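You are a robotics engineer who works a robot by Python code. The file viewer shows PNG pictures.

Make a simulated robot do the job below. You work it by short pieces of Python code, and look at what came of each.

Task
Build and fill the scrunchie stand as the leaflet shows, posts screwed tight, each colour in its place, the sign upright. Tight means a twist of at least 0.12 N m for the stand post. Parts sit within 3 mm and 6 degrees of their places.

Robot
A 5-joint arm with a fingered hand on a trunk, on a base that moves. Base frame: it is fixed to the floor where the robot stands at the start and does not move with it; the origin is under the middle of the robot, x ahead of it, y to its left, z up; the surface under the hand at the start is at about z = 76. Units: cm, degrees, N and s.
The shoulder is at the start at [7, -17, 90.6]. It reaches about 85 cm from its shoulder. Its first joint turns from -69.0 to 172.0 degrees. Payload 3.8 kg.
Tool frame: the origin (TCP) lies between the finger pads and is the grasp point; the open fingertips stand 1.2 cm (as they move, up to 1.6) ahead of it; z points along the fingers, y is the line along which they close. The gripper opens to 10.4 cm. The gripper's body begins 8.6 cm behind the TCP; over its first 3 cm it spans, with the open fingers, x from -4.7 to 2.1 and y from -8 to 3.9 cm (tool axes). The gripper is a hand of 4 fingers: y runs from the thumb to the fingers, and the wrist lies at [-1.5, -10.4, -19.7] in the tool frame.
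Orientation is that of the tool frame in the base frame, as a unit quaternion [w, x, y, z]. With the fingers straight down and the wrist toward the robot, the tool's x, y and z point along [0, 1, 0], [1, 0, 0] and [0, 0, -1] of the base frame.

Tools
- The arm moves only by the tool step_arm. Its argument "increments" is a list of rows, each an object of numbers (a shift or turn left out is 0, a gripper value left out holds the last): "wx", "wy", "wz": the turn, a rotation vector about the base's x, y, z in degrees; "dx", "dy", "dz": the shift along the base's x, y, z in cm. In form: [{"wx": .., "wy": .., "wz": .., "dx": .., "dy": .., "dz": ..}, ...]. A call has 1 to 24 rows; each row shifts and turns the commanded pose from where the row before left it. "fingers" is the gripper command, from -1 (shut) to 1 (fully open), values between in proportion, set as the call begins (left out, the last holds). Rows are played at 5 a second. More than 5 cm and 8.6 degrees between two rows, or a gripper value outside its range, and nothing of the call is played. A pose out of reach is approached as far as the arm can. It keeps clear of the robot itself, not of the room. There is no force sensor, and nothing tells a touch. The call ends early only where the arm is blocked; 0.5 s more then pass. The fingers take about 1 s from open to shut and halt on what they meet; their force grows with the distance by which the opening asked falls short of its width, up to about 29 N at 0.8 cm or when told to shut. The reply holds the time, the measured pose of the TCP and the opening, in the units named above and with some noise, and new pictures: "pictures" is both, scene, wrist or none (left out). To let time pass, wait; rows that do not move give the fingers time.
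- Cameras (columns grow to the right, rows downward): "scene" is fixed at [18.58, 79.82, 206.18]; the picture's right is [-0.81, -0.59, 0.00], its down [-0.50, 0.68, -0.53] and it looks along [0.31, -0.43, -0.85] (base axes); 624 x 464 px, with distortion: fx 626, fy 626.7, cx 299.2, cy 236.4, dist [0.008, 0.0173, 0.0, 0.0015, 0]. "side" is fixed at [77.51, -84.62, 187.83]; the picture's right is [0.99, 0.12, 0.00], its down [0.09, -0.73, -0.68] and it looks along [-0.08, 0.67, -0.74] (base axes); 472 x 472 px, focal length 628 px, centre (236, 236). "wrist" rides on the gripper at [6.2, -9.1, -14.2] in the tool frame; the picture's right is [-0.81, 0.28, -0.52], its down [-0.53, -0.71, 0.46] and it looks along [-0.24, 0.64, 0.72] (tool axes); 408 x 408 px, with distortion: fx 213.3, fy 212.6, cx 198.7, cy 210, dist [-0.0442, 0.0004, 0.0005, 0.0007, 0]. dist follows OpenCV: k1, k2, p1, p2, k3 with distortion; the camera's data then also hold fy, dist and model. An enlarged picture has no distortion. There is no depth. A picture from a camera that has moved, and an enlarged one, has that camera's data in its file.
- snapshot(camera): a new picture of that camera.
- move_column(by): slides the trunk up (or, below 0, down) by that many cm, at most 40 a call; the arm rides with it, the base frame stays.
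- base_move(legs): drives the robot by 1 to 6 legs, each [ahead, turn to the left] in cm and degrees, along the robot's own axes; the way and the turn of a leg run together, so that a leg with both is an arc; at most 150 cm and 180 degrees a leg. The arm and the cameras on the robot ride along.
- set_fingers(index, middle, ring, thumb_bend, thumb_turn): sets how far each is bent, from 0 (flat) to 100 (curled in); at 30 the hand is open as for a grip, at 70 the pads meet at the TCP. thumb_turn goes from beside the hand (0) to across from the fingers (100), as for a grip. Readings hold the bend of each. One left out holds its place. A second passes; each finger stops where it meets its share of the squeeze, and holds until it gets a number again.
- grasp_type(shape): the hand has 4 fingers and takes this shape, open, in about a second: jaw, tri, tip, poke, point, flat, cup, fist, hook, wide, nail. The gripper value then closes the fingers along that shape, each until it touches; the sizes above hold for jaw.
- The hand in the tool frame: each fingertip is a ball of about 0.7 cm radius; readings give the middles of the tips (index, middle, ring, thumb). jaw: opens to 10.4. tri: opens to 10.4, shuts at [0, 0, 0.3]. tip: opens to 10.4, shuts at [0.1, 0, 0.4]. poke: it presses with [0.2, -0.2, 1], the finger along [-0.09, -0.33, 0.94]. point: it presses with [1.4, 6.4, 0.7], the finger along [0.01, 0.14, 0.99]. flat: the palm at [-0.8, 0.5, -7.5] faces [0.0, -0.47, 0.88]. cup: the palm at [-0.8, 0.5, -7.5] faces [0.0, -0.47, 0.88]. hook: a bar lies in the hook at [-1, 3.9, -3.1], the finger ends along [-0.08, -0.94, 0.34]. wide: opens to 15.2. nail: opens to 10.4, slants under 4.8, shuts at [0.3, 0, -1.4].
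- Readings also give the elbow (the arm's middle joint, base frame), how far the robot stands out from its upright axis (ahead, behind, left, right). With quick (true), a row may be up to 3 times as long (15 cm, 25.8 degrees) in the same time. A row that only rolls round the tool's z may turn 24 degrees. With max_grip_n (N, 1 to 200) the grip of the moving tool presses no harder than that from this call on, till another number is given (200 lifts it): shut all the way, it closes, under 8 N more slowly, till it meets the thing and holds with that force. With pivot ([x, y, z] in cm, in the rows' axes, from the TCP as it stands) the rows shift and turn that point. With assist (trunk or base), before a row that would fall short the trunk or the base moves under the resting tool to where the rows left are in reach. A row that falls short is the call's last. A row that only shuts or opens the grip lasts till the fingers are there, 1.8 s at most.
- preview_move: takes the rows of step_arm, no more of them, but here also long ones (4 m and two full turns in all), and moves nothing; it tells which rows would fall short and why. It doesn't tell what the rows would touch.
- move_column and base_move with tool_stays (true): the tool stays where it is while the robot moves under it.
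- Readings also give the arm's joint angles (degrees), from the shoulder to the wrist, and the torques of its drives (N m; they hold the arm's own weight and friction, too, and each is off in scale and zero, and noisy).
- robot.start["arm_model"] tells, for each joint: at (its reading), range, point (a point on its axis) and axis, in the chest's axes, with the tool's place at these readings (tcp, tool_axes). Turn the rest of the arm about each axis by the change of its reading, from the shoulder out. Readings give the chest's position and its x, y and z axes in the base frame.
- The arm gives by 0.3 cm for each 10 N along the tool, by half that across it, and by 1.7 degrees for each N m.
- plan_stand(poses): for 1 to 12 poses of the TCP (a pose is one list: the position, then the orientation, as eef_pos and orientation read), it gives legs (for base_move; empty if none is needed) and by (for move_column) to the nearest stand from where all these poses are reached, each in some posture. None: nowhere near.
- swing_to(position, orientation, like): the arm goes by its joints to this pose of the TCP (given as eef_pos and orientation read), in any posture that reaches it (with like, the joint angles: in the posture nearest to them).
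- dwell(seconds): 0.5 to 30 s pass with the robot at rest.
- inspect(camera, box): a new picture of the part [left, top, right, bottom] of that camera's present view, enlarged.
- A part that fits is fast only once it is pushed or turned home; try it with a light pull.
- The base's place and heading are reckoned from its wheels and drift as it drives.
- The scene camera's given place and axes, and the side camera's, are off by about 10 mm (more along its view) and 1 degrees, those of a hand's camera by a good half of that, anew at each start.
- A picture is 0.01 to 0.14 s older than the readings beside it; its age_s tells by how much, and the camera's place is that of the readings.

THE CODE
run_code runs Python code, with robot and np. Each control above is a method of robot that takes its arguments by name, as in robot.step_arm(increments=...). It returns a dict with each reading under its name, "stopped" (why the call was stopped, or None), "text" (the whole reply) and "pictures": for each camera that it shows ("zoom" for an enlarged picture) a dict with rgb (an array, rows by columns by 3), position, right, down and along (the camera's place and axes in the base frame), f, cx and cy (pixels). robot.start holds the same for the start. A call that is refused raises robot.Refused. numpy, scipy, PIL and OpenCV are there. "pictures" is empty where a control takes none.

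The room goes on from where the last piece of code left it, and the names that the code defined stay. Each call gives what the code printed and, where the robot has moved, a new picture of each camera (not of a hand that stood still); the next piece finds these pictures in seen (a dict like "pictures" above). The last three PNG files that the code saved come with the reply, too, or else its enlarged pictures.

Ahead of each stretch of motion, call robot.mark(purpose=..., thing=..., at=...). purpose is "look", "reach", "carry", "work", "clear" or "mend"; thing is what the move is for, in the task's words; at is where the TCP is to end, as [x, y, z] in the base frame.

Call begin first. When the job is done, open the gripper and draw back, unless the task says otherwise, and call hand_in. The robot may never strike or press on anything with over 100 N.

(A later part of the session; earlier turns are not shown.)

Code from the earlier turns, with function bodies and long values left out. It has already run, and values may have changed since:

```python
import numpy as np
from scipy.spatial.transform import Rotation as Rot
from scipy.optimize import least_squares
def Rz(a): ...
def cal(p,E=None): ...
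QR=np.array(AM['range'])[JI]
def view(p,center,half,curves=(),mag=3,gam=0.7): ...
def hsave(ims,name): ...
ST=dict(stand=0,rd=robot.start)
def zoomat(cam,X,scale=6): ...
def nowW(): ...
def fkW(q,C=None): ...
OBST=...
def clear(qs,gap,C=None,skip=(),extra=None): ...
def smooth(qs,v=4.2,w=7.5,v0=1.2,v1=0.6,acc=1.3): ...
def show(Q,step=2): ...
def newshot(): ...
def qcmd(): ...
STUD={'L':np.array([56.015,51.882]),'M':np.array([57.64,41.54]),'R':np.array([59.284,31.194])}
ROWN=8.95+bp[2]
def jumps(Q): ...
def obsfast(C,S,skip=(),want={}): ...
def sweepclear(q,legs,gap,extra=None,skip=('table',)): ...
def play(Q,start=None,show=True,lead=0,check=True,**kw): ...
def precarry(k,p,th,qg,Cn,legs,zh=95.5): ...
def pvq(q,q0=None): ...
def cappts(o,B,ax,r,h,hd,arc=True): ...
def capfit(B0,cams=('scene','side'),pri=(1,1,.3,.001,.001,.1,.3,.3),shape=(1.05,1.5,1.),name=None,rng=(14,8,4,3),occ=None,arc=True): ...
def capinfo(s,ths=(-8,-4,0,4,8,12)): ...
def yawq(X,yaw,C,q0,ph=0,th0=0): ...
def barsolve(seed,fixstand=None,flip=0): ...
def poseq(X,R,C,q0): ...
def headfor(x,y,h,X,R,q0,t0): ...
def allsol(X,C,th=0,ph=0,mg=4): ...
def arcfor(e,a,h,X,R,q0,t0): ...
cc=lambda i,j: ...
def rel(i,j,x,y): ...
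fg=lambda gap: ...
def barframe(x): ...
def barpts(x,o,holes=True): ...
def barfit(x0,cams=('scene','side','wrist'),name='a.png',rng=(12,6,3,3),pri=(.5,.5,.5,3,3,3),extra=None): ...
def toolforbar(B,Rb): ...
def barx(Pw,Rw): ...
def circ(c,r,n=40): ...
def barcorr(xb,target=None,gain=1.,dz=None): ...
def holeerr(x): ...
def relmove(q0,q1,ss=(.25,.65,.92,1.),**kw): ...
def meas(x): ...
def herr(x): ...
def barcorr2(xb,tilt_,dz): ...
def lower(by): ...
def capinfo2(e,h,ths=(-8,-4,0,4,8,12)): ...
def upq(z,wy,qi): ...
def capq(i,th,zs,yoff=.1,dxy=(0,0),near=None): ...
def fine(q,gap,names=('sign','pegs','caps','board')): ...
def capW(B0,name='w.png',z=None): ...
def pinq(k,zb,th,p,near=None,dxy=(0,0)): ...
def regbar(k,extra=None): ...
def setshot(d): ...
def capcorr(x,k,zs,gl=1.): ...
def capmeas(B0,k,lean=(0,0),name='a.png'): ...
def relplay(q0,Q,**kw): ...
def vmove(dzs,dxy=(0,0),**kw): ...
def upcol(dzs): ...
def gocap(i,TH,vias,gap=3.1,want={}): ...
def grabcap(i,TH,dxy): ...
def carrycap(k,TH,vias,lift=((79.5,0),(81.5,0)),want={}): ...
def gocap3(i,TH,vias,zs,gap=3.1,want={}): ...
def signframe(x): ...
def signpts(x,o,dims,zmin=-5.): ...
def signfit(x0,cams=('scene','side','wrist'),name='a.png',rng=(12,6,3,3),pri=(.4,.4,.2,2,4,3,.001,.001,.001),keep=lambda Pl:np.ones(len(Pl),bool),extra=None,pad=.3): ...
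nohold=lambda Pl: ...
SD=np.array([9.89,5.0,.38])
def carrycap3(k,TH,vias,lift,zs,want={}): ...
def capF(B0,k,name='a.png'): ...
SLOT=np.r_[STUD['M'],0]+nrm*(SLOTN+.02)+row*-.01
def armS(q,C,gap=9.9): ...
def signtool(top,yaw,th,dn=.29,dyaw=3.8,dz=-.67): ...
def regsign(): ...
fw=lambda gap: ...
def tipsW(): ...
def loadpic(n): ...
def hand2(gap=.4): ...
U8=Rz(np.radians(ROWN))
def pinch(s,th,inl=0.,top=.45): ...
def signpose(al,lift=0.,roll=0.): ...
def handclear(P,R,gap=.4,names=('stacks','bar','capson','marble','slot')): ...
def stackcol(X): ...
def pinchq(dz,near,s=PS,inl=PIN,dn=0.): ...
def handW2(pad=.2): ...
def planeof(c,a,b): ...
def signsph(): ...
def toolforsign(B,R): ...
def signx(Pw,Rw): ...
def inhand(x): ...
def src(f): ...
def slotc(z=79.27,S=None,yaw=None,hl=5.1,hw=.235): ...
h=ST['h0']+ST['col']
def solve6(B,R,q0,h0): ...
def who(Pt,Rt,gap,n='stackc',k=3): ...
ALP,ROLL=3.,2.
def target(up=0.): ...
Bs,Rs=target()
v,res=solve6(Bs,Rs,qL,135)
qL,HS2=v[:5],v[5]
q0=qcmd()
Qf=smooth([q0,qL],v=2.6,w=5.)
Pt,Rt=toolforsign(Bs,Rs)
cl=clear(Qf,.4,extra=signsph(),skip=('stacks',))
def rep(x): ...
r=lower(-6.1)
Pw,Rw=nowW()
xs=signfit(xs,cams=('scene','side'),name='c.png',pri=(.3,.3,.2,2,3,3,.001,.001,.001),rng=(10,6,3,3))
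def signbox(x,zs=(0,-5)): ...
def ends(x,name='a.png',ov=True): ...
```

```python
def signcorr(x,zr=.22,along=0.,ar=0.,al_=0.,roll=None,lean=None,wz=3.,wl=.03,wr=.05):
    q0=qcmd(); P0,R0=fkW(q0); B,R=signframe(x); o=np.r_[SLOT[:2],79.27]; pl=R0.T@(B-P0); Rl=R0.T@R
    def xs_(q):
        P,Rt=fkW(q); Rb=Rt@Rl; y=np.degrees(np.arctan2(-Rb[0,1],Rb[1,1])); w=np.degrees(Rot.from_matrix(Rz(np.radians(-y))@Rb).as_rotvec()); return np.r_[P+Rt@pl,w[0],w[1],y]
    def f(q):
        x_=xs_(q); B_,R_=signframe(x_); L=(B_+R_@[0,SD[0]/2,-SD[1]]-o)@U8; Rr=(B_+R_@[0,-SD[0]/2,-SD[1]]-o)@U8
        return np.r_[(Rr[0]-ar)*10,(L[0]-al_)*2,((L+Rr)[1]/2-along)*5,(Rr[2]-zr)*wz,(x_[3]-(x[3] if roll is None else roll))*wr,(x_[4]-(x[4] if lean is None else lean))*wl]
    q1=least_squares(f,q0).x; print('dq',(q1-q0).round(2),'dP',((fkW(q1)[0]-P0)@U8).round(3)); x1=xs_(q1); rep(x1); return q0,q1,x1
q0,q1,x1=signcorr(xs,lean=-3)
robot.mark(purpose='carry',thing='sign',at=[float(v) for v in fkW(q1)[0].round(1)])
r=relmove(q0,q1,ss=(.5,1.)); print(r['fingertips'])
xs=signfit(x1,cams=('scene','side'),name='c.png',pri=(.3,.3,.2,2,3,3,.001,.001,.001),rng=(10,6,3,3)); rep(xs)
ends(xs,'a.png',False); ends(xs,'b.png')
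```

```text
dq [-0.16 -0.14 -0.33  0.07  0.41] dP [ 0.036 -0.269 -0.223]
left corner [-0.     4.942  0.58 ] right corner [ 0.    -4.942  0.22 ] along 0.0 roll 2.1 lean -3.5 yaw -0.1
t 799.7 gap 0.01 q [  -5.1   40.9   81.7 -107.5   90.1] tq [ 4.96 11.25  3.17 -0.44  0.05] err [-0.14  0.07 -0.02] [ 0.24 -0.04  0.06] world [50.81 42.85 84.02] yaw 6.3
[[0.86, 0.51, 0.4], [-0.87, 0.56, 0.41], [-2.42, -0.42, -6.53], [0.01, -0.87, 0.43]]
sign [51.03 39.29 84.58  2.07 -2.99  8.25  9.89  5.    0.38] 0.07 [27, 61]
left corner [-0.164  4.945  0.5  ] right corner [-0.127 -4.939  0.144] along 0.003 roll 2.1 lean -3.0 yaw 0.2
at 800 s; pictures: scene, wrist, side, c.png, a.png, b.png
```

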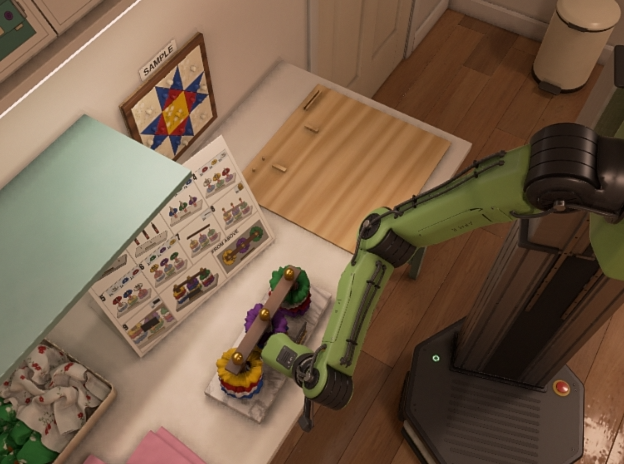

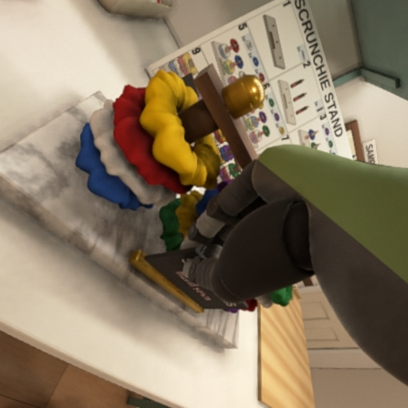

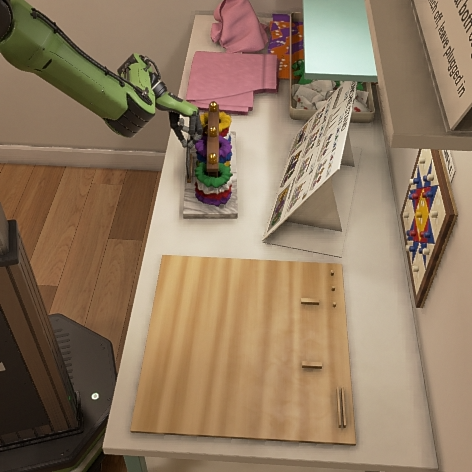

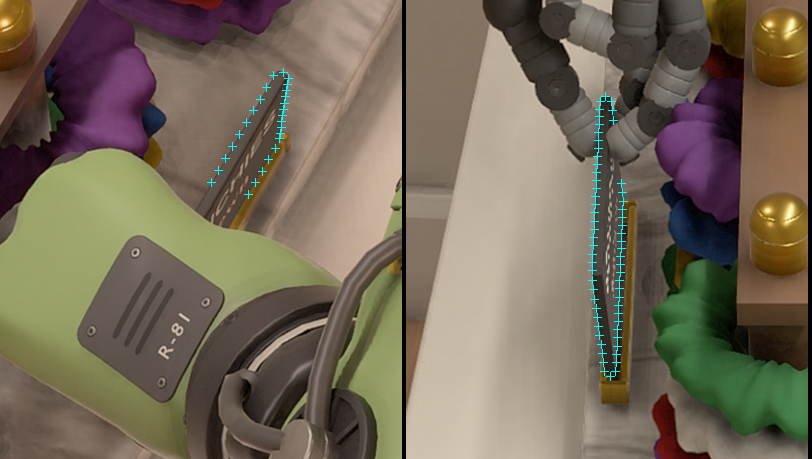

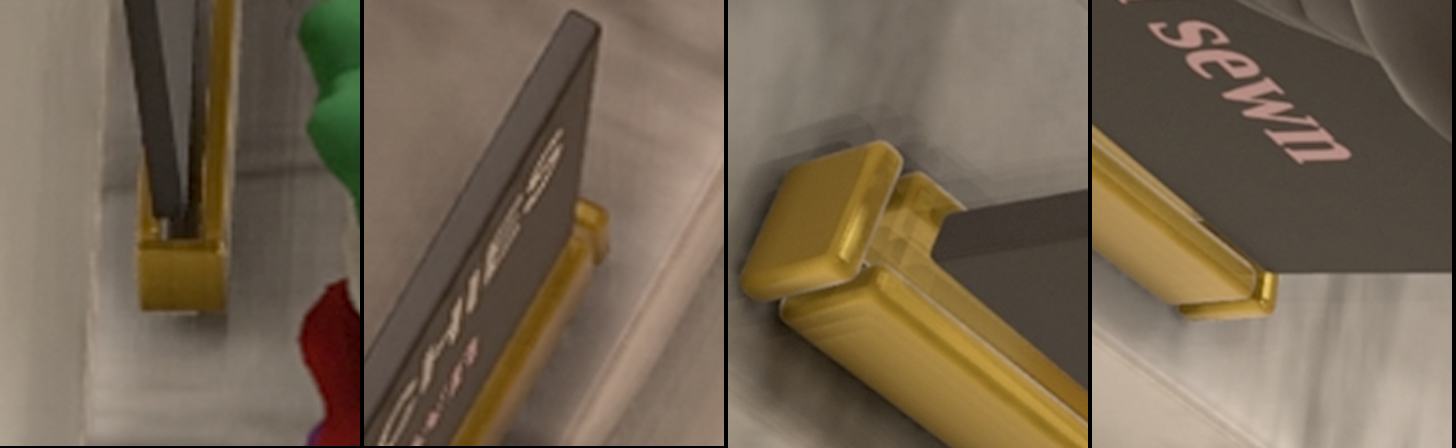

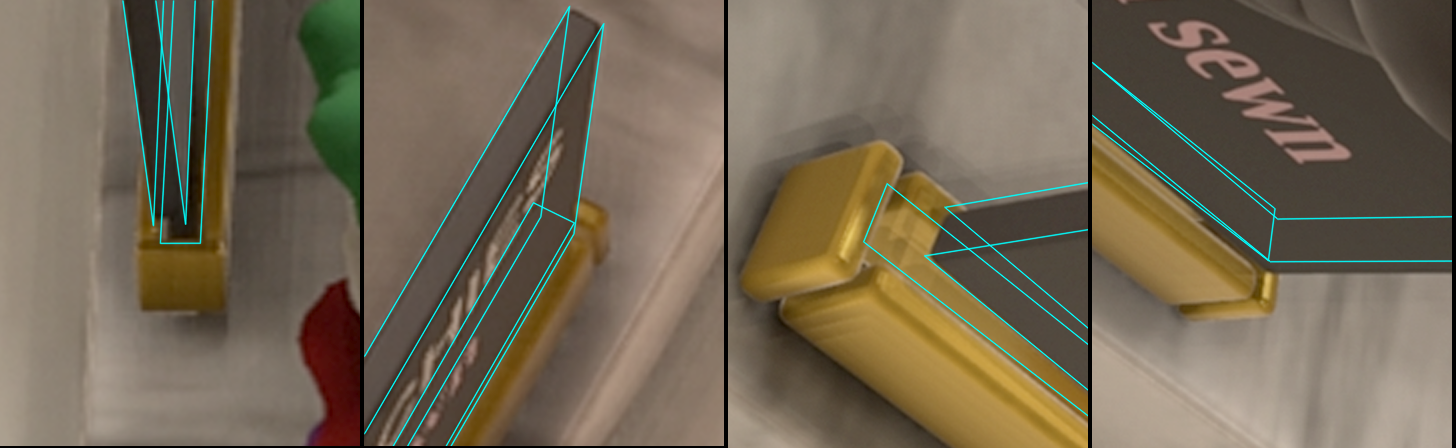

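```python
q0,q1,x1=signcorr(xs,zr=.14,lean=-3)
robot.mark(purpose='carry',thing='sign',at=[float(v) for v in fkW(q1)[0].round(1)])
r=relmove(q0,q1,ss=(1.,)); print(r['fingertips'])
xs=signfit(x1,cams=('scene','side'),name='c.png',pri=(.3,.3,.2,2,3,3,.001,.001,.001),rng=(10,6,3,3)); rep(xs)
ends(xs,'a.png',False); ends(xs,'b.png')
```

```text
dq [ 0.16  0.06 -0.41  0.06  0.08] dP [ 0.151 -0.002 -0.008]
left corner [-0.     4.942  0.492] right corner [ 0.    -4.942  0.14 ] along 0.0 roll 2.0 lean -3.1 yaw -0.1
t 800.1 gap 0.01 q [  -4.7   40.9   80.8 -107.7   89.9] tq [ 4.82 10.55  3.17 -0.51  0.07] err [-0.27  0.06  0.01] [-0.13 -0.11 -0.08] world [50.83 42.86 84.04] yaw 6.0
[[0.83, 0.39, 0.4], [-0.87, 0.56, 0.41], [-2.42, -0.42, -6.53], [0.01, -0.87, 0.43]]
sign [51.15 39.23 84.52  2.03 -3.4   7.66  9.89  5.    0.38] 0.29 [27, 62]
left corner [0.041 4.862 0.44 ] right corner [-0.022 -5.021  0.09 ] along -0.079 roll 2.0 lean -3.4 yaw -0.4
at 800 s; pictures: scene, wrist, side, c.png, a.png, b.png
```

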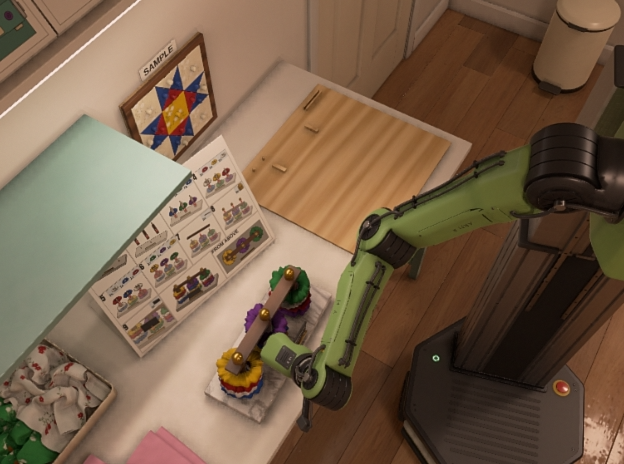

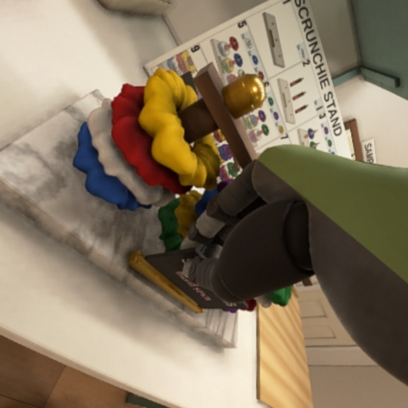

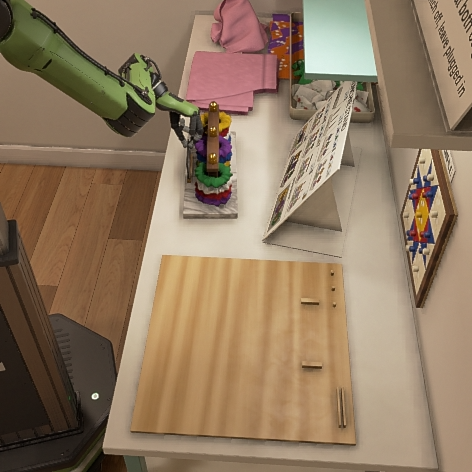

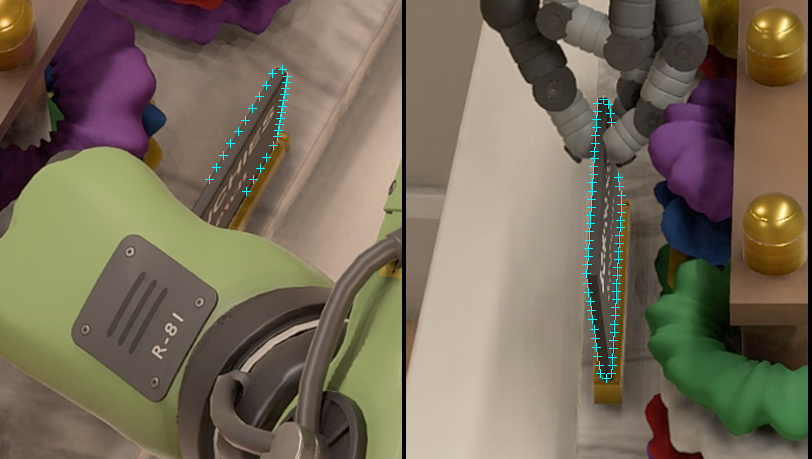

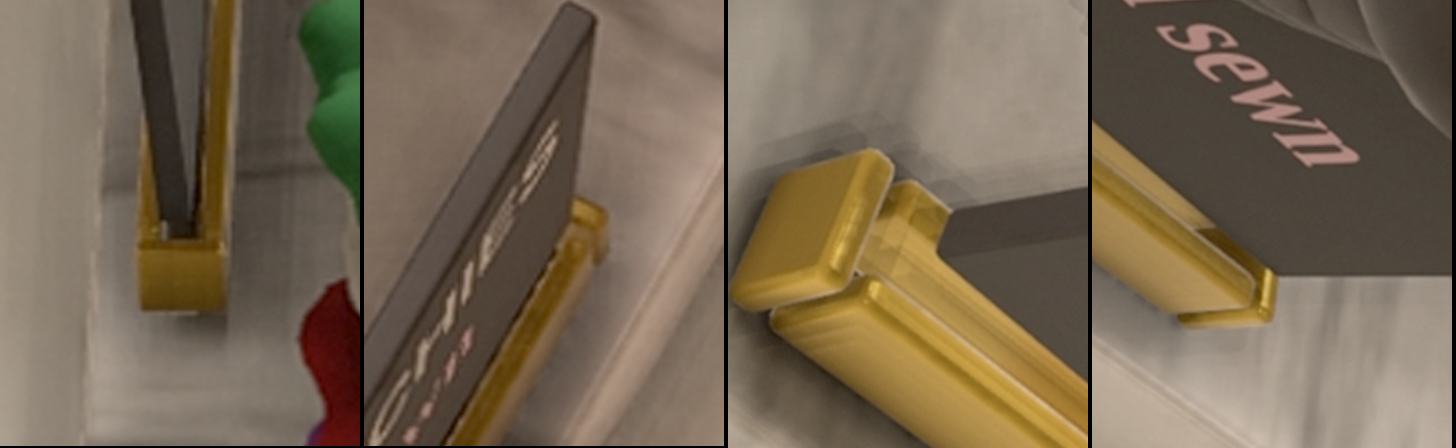

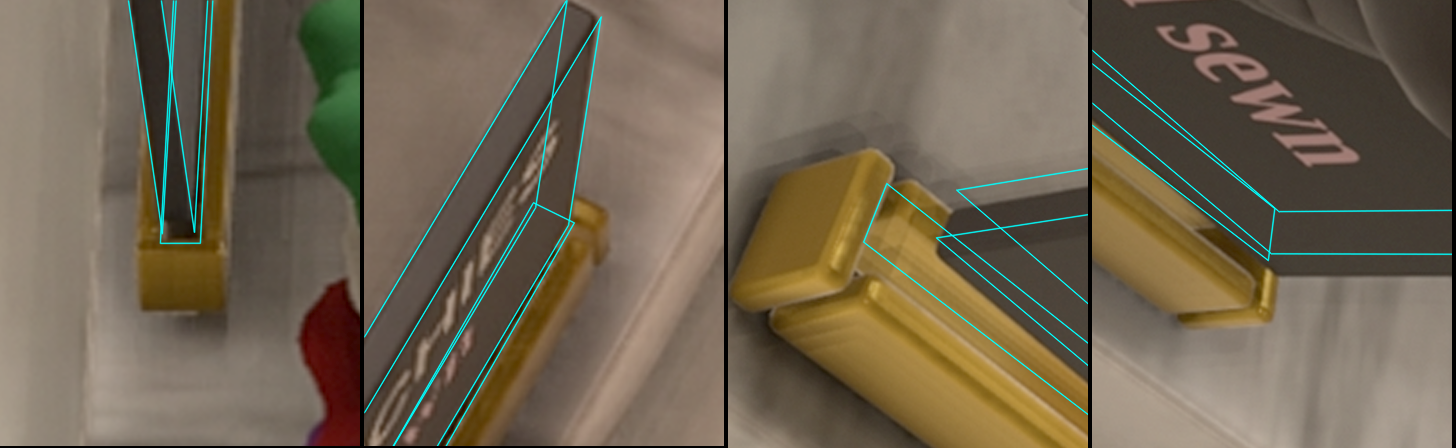

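```python
xs=signfit(xs,cams=('scene','side'),name=None,pri=(.3,.3,.2,2,3,3,.001,.001,.001),rng=(6,3,3)); rep(xs)
X=np.r_[SLOT[:2],79.27]+U8[:,1]*-5.1
ps=[cal(zoomat('side',X,6)) for _ in range(6)]; p=dict(ps[0]); p['rgb']=np.mean([q['rgb'] for q in ps],0).astype(np.uint8)
blk=lambda hw,s:np.r_[SLOT[:2],79.27]+np.array([[hw,s,0],[-hw,s,0],[-hw,s,-.95],[hw,s,-.95],[hw,s,0]])@U8.T
hsave([view(p,X,(26,36),[],10),view(p,X,(26,36),[slotc(),blk(.5,-5.33)]+signbox(xs),10)],'a.png')
print(robot.snapshot(camera='side')['text'][:300])
```

```text
sign [51.15 39.24 84.51  1.89 -3.36  7.66  9.89  5.    0.38] 0.29 [28, 62]
left corner [0.04  4.856 0.419] right corner [-0.025 -5.029  0.093] along -0.086 roll 1.9 lean -3.4 yaw -0.4
taken
at 800 s; pictures: a.png
```

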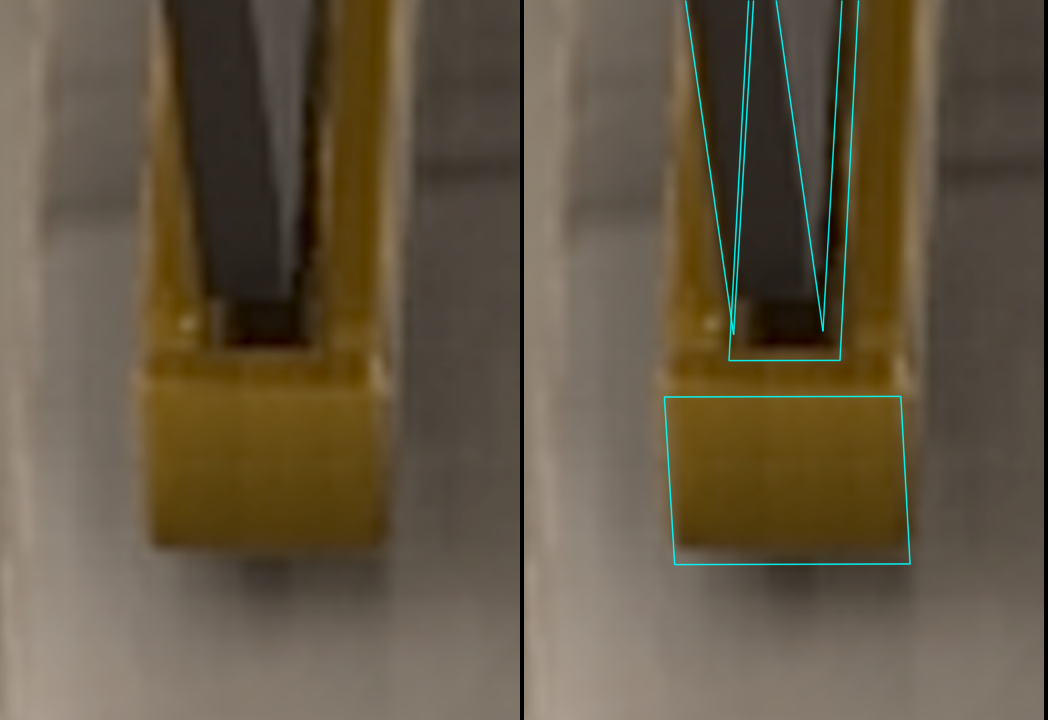

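```python
q0,q1,x1=signcorr(xs,zr=.09,ar=.025,al_=.03,along=-.02,lean=-3)
robot.mark(purpose='carry',thing='sign',at=[float(v) for v in (fkW(q1)[0]-[0,0,1.2]).round(1)])
r=relmove(q0,q1,ss=(1.,)); print(r['fingertips'])
xs=signfit(x1,cams=('scene','side'),name=None,pri=(.3,.3,.2,2,3,3,.001,.001,.001),rng=(10,6,3,3)); L,Rr=rep(xs)
def endzoom(x,name='a.png'):
    X=np.r_[SLOT[:2],79.27]+U8[:,1]*-5.1
    ps=[cal(zoomat('side',X,6)) for _ in range(4)]; p=dict(ps[0]); p['rgb']=np.mean([q['rgb'] for q in ps],0).astype(np.uint8)
    hsave([view(p,X,(26,36),[],8),view(p,X,(26,36),[slotc()]+signbox(x),8)],name)
endzoom(xs)
if -.012<Rr[0]<.06 and abs(L[0]-Rr[0])<.2 and abs(L[1]+Rr[1])/2<.1:
    r=lower(-round(float(Rr[2])+.6,2)); x1=xs.copy(); x1[2]-=Rr[2]+.6
    xs=signfit(x1,cams=('scene','side'),name='c.png',pri=(.3,.3,.3,2,3,3,.001,.001,.001),rng=(10,6,3,3),keep=lambda Pl:Pl[:,2]>-3.9); rep(xs); ends(xs,'b.png',False)
```

```text
dq [ 0.03  0.02 -0.03  0.2  -0.3 ] dP [ 0.013  0.071 -0.011]
left corner [0.03  4.922 0.407] right corner [ 0.025 -4.962  0.09 ] along -0.02 roll 1.8 lean -3.2 yaw -0.1
t 800.6 gap 0.01 q [  -4.7   40.9   81.  -107.4   89.6] tq [ 3.95 12.02  3.47 -0.47 -0.06] err [-0.18 -0.01  0.11] [-0.11  0.01  0.06] world [50.92 42.86 84.13] yaw 6.4
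[[0.83, 0.39, 0.4], [-0.87, 0.56, 0.41], [-2.42, -0.42, -6.53], [0.01, -0.87, 0.43]]
sign [51.15 39.31 84.54  2.36 -2.94  7.91  9.89  5.    0.38] 0.25 [27, 61]
left corner [-0.018  4.971  0.482] right corner [-0.04  -4.911  0.074] along 0.03 roll 2.4 lean -2.9 yaw -0.2
at 801 s; pictures: scene, wrist, side, a.png
```

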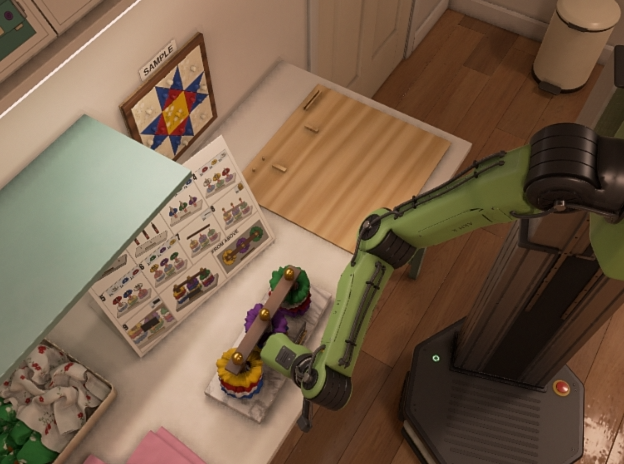

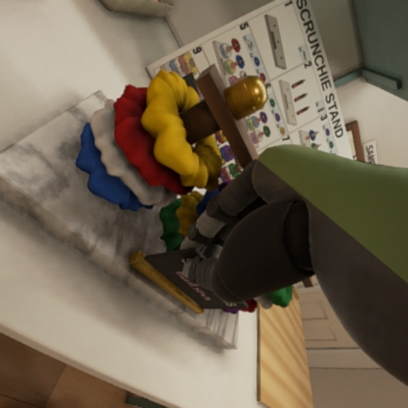

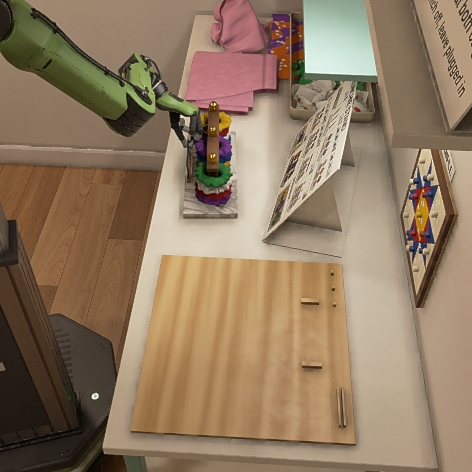

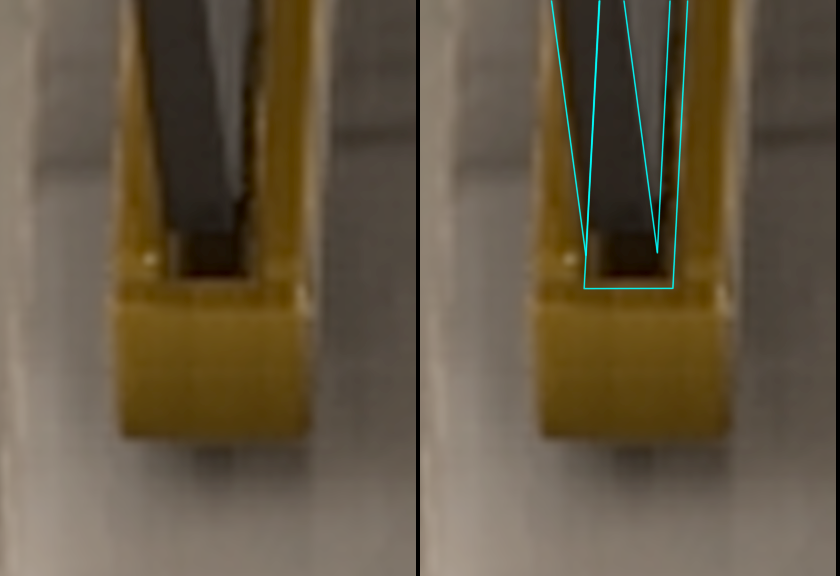

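```python
import io,contextlib
Qs=[]
for zr,ar in((.03,.0),(-.06,.03),(-.17,.06),(-.34,.065),(-.55,.05)):
    q0,q1,x1=signcorr(xs,zr=zr,ar=ar,al_=ar*.6,along=.0,lean=-3); Qs.append(q1)
robot.mark(purpose='carry',thing='sign',at=[float(v) for v in (fkW(q1)[0]).round(1)])
r=relplay(q0,Qs); print(r['fingertips'])
xs=signfit(x1,cams=('scene','side'),name='c.png',pri=(.3,.3,.3,2,3,3,.001,.001,.001),rng=(10,6,3,3),keep=lambda Pl:Pl[:,2]>-3.9); L,Rr=rep(xs); ends(xs,'b.png',False); endzoom(xs)
```

```text
dq [-0.09  0.   -0.01  0.12  0.02] dP [ 0.025 -0.031 -0.042]
left corner [0.    4.941 0.439] right corner [-0.    -4.941  0.03 ] along -0.0 roll 2.4 lean -2.9 yaw -0.1
dq [-0.09 -0.03 -0.16  0.35 -0.02] dP [ 0.05  -0.032 -0.131]
left corner [0.018 4.941 0.352] right corner [ 0.03  -4.941 -0.06 ] along -0.0 roll 2.4 lean -2.9 yaw 0.0
dq [-0.08 -0.08 -0.35  0.62 -0.07] dP [ 0.076 -0.033 -0.238]
left corner [0.036 4.941 0.245] right corner [ 0.06  -4.941 -0.17 ] along -0.0 roll 2.4 lean -2.8 yaw 0.1
dq [-0.03 -0.18 -0.68  0.96 -0.1 ] dP [ 0.089 -0.035 -0.405]
left corner [0.039 4.941 0.08 ] right corner [ 0.065 -4.941 -0.34 ] along -0.0 roll 2.4 lean -2.7 yaw 0.1
dq [ 0.07 -0.32 -1.09  1.35 -0.1 ] dP [ 0.09  -0.038 -0.61 ]
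left corner [ 0.03   4.94  -0.124] right corner [ 0.05 -4.94 -0.55] along -0.0 roll 2.5 lean -2.5 yaw 0.1
t 801.9 gap 0.01 q [  -4.5   40.7   79.9 -106.4   89.6] tq [ 4.28  9.37  1.98 -0.15  0.09] err [-0.06  0.14  0.26] [ 0.01 -0.28 -0.25] world [51.14 42.99 83.67] yaw 6.3
[[0.83, 0.39, 0.4], [-0.87, 0.56, 0.41], [-2.42, -0.42, -6.53], [0.01, -0.87, 0.43]]
sign [51.27 39.37 84.3   0.5  -3.09  7.95  9.89  5.    0.38] 0.03 [20, 33]
left corner [0.123 4.853 0.077] right corner [ 0.101 -5.037 -0.009] along -0.092 roll 0.5 lean -3.1 yaw -0.1
at 802 s; pictures: scene, wrist, side, c.png, b.png, a.png
```

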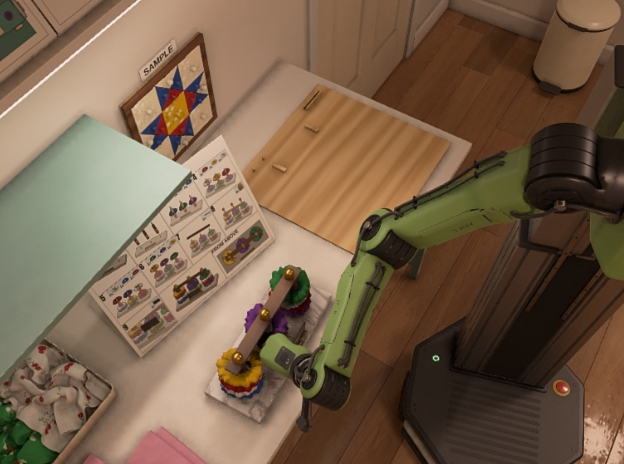

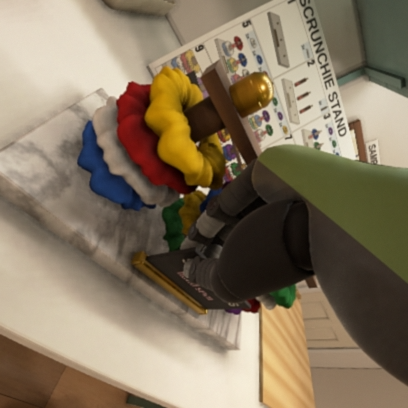

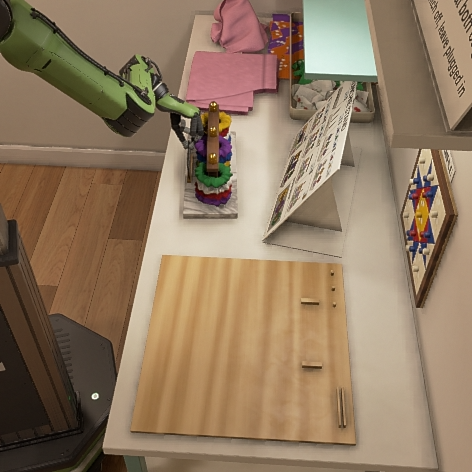

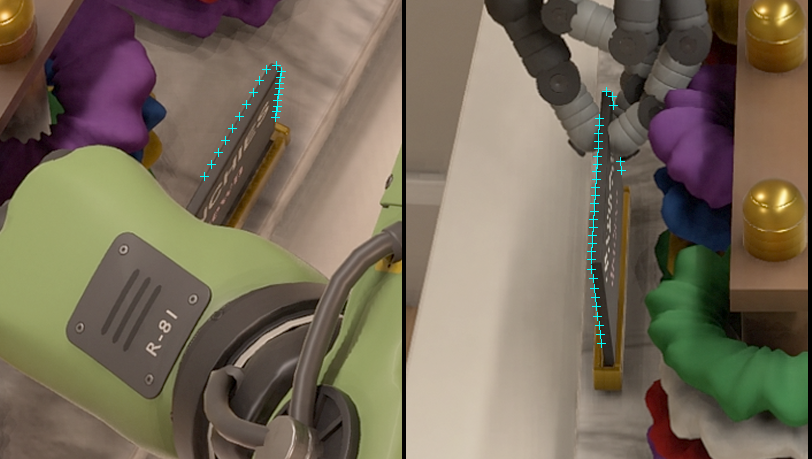

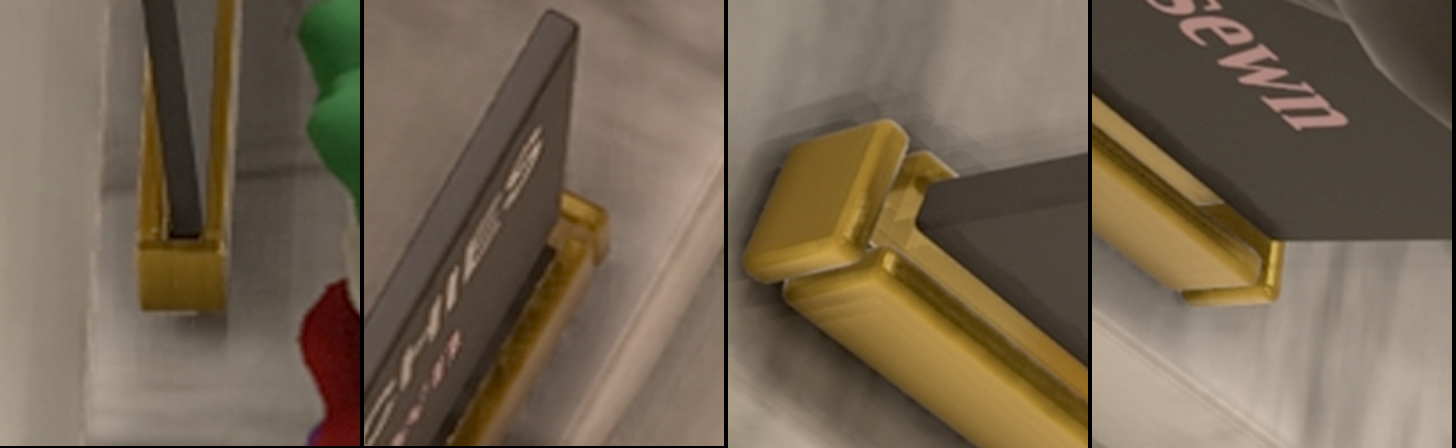

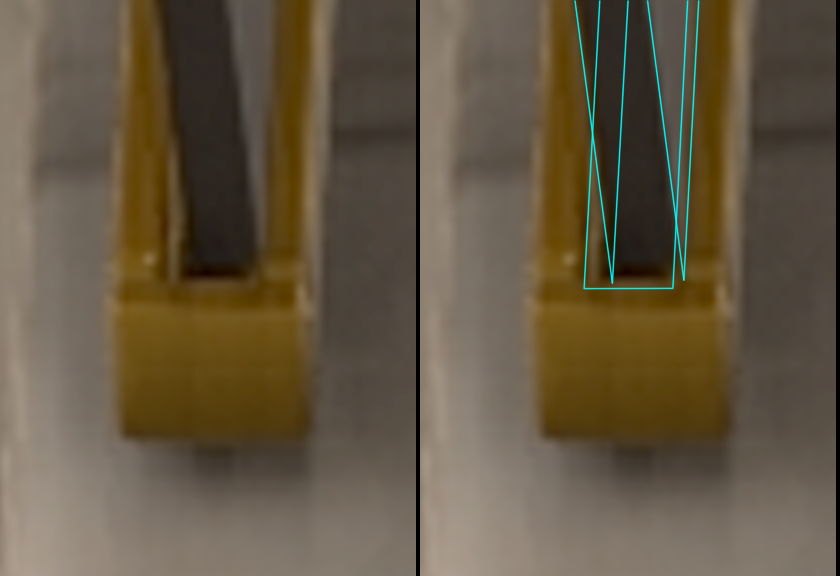

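```python
q0,q1,x1=signcorr(xs,zr=Rr[2]+.06,ar=Rr[0]-.17,al_=L[0]-.17,along=-.03,lean=xs[4])
robot.mark(purpose='work',thing='sign',at=[float(v) for v in (fkW(q1)[0]).round(1)])
r=relmove(q0,q1,ss=(.5,1.)); print(r['fingertips'])
xs=signfit(xs,cams=('scene','side'),name='c.png',pri=(.3,.3,.3,2,3,3,.001,.001,.001),rng=(10,6,3,3),keep=lambda Pl:Pl[:,2]>-4.4); L,Rr=rep(xs); ends(xs,'b.png',False); endzoom(xs)
```

```text
dq [ 0.08 -0.08  0.24 -0.27 -0.02] dP [-0.163  0.061  0.063]
left corner [-0.047  4.915  0.141] right corner [-0.069 -4.975  0.051] along -0.03 roll 0.5 lean -3.0 yaw -0.1
t 802.5 gap 0.01 q [  -4.4   40.6   80.  -106.6   89.6] tq [ 4.37  9.76  3.36 -0.17  0.08] err [-0.11  0.05  0.18] [-0.16 -0.22 -0.28] world [50.92 42.93 83.65] yaw 6.2
[[0.92, 0.52, 0.4], [-0.87, 0.56, 0.41], [-2.42, -0.42, -6.53], [0.01, -0.87, 0.43]]
sign [51.13 39.38 84.3   0.07 -4.39  8.08  9.89  5.    0.38] 0.05 [21, 38]
left corner [0.096 4.847 0.053] right corner [ 0.095 -5.043  0.041] along -0.098 roll 0.1 lean -4.4 yaw -0.0
at 803 s; pictures: scene, wrist, side, c.png, b.png, a.png
```

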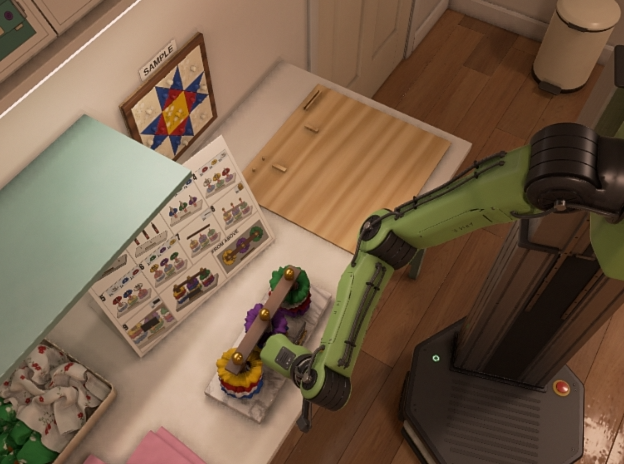

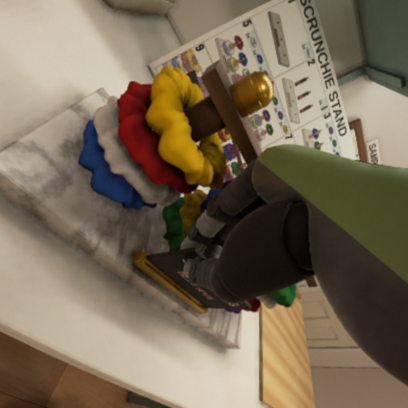

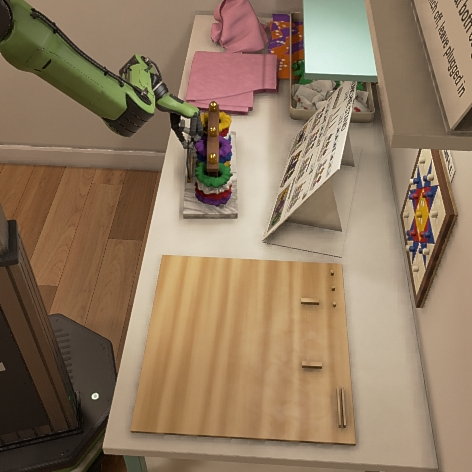

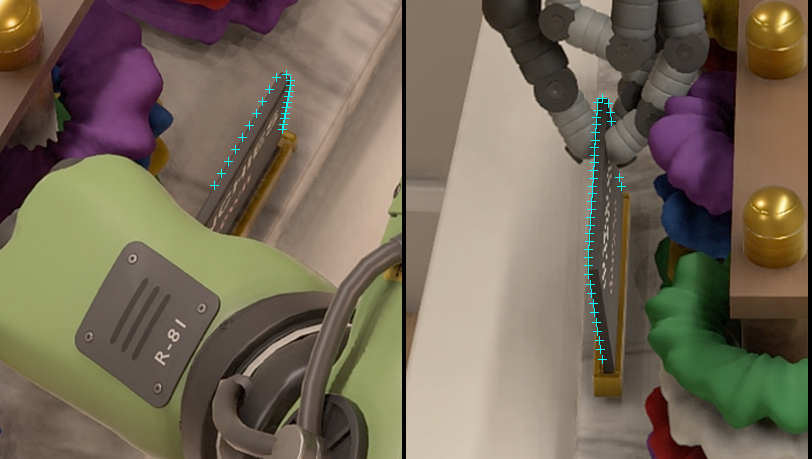

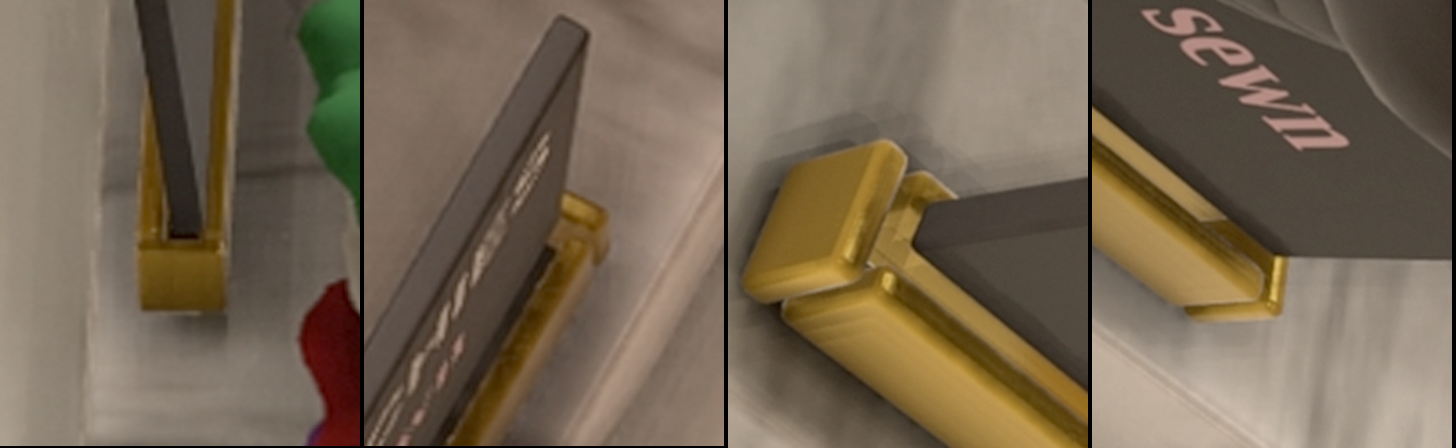

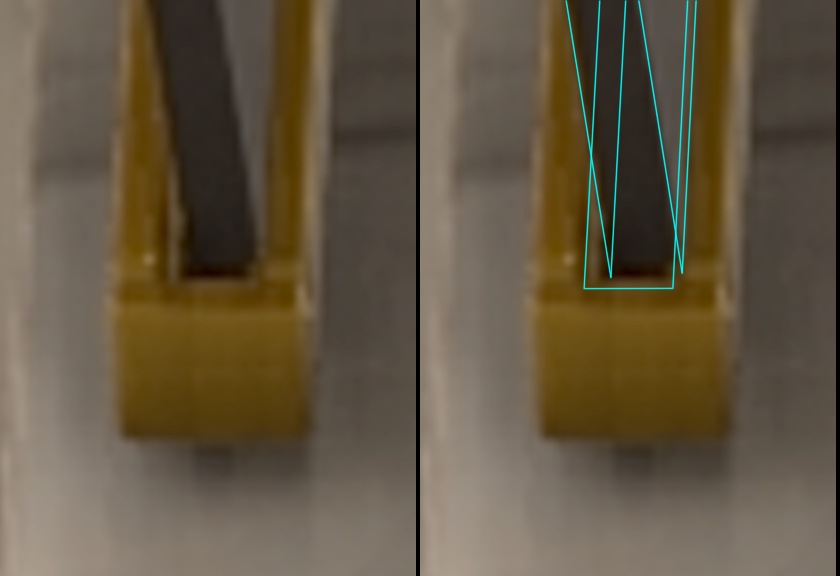

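```python
q0,q1,x1=signcorr(xs,zr=Rr[2]+.4,ar=Rr[0],al_=L[0],along=.02,roll=1.3,lean=xs[4],wr=.3,wl=.02)
robot.mark(purpose='mend',thing='sign',at=[float(v) for v in (fkW(q1)[0]).round(1)])
r=relmove(q0,q1,ss=(.5,1.)); print(r['fingertips'])
x1[2]-=.2
xs=signfit(x1,cams=('scene','side'),name='c.png',pri=(.3,.3,.3,2,3,3,.001,.001,.001),rng=(10,6,3,3)); L,Rr=rep(xs); ends(xs,'b.png',False); endzoom(xs)
```

```text
dq [-1.04  0.51  2.21 -0.79  1.61] dP [-0.066  0.028  0.579]
left corner [0.096 4.964 0.665] right corner [ 0.095 -4.924  0.441] along 0.02 roll 1.3 lean -5.4 yaw -0.1
t 803.3 gap 0.01 q [  -5.5   41.    82.2 -107.2   91.2] tq [ 4.63 11.61  2.98 -0.5   0.13] err [-0.09  0.05  0.02] [-0.01 -0.03 -0.14] world [50.87 42.95 84.07] yaw 6.1
[[0.9, 0.39, 0.4], [-0.87, 0.56, 0.41], [-2.42, -0.42, -6.53], [0.01, -0.87, 0.43]]
sign [51.06 39.42 84.4   0.46 -4.13  8.16  9.89  5.    0.38] 0.29 [26, 60]
left corner [0.001 4.925 0.18 ] right corner [ 0.015 -4.965  0.101] along -0.02 roll 0.5 lean -4.1 yaw 0.1
at 803 s; pictures: scene, wrist, side, c.png, b.png, a.png
```

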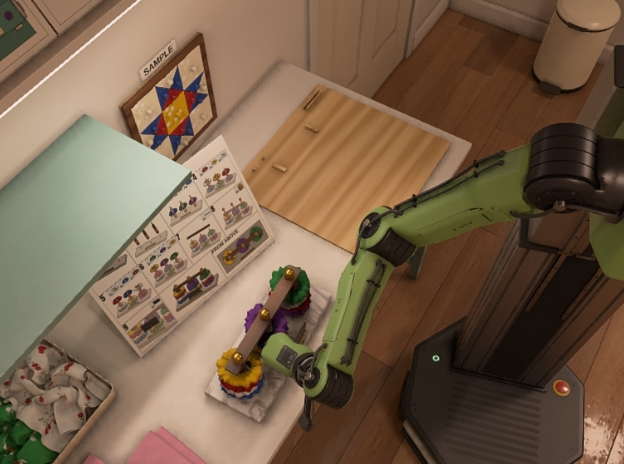

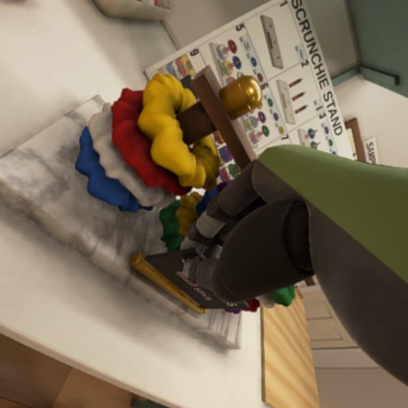

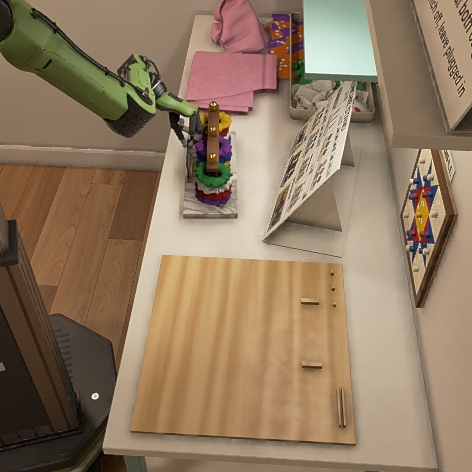

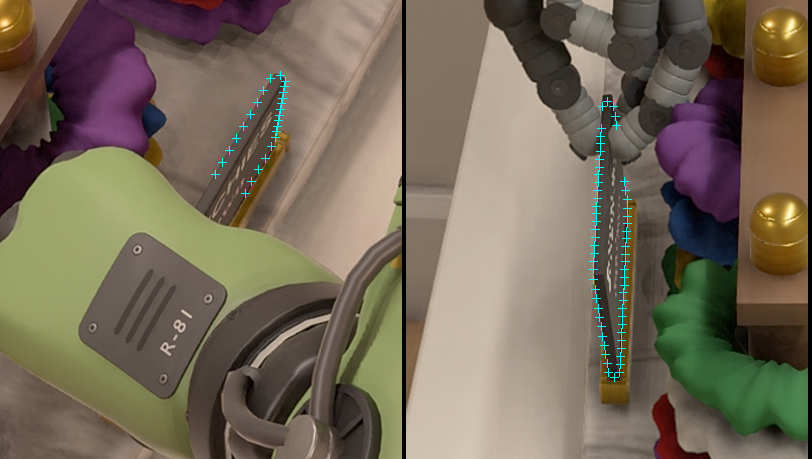

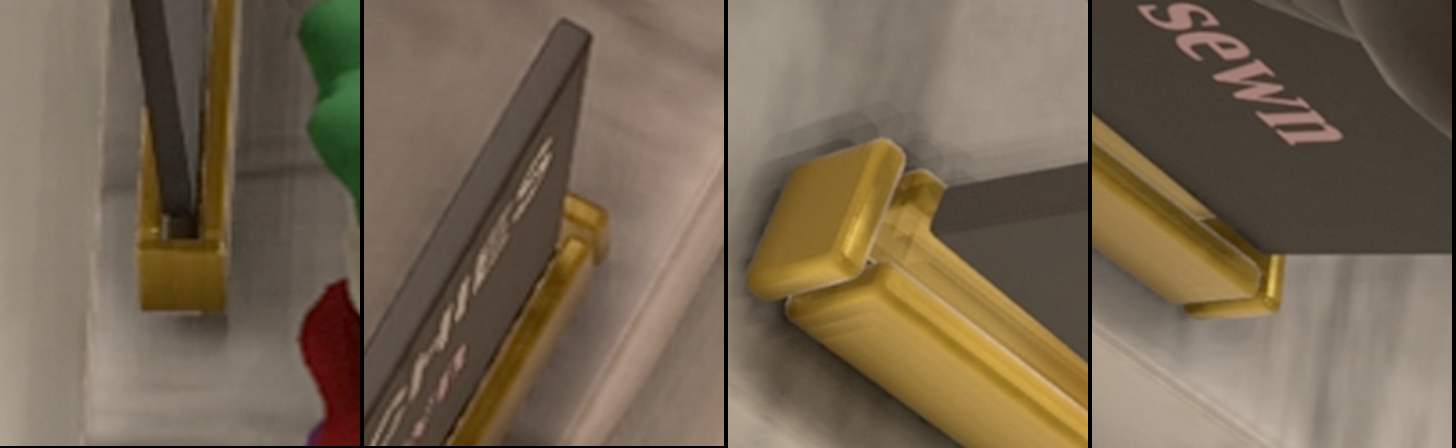

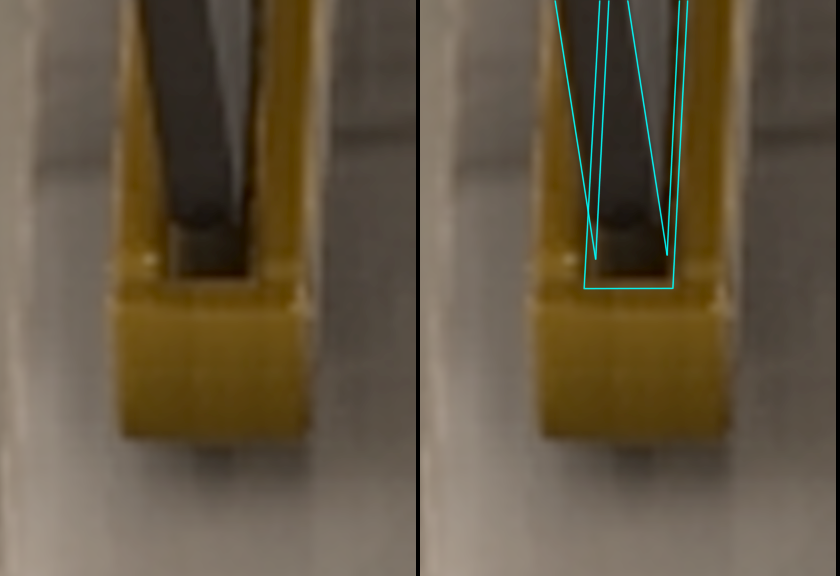

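```python
for dz,dr in((.15,1.),(.3,1.5),(.2,.5)):
    x1=xs.copy(); x1[2]+=dz; x1[3]+=dr
    x2=signfit(x1,cams=('scene','side'),name='c.png',pri=(.5,.5,.5,3,3,3,.001,.001,.001),rng=(8,5,3,3)); rep(x2)
endzoom(x2); ends(x2,'b.png')
```

```text
sign [51.07 39.39 84.52  2.94 -3.68  8.12  9.89  5.    0.38] 0.24 [26, 60]
left corner [-0.04   5.105  0.52 ] right corner [-0.019 -4.772  0.012] along 0.166 roll 2.9 lean -3.7 yaw 0.0
sign [51.07 39.4  84.44  1.28 -4.09  8.15  9.89  5.    0.38] 0.27 [26, 61]
left corner [-0.003  4.976  0.292] right corner [ 0.014 -4.912  0.072] along 0.032 roll 1.3 lean -4.1 yaw 0.1
sign [51.07 39.39 84.53  2.87 -3.61  8.12  9.89  5.    0.38] 0.23 [26, 60]
left corner [-0.044  5.103  0.519] right corner [-0.024 -4.775  0.025] along 0.164 roll 2.9 lean -3.6 yaw 0.0
at 803 s; pictures: c.png, a.png, b.png
```

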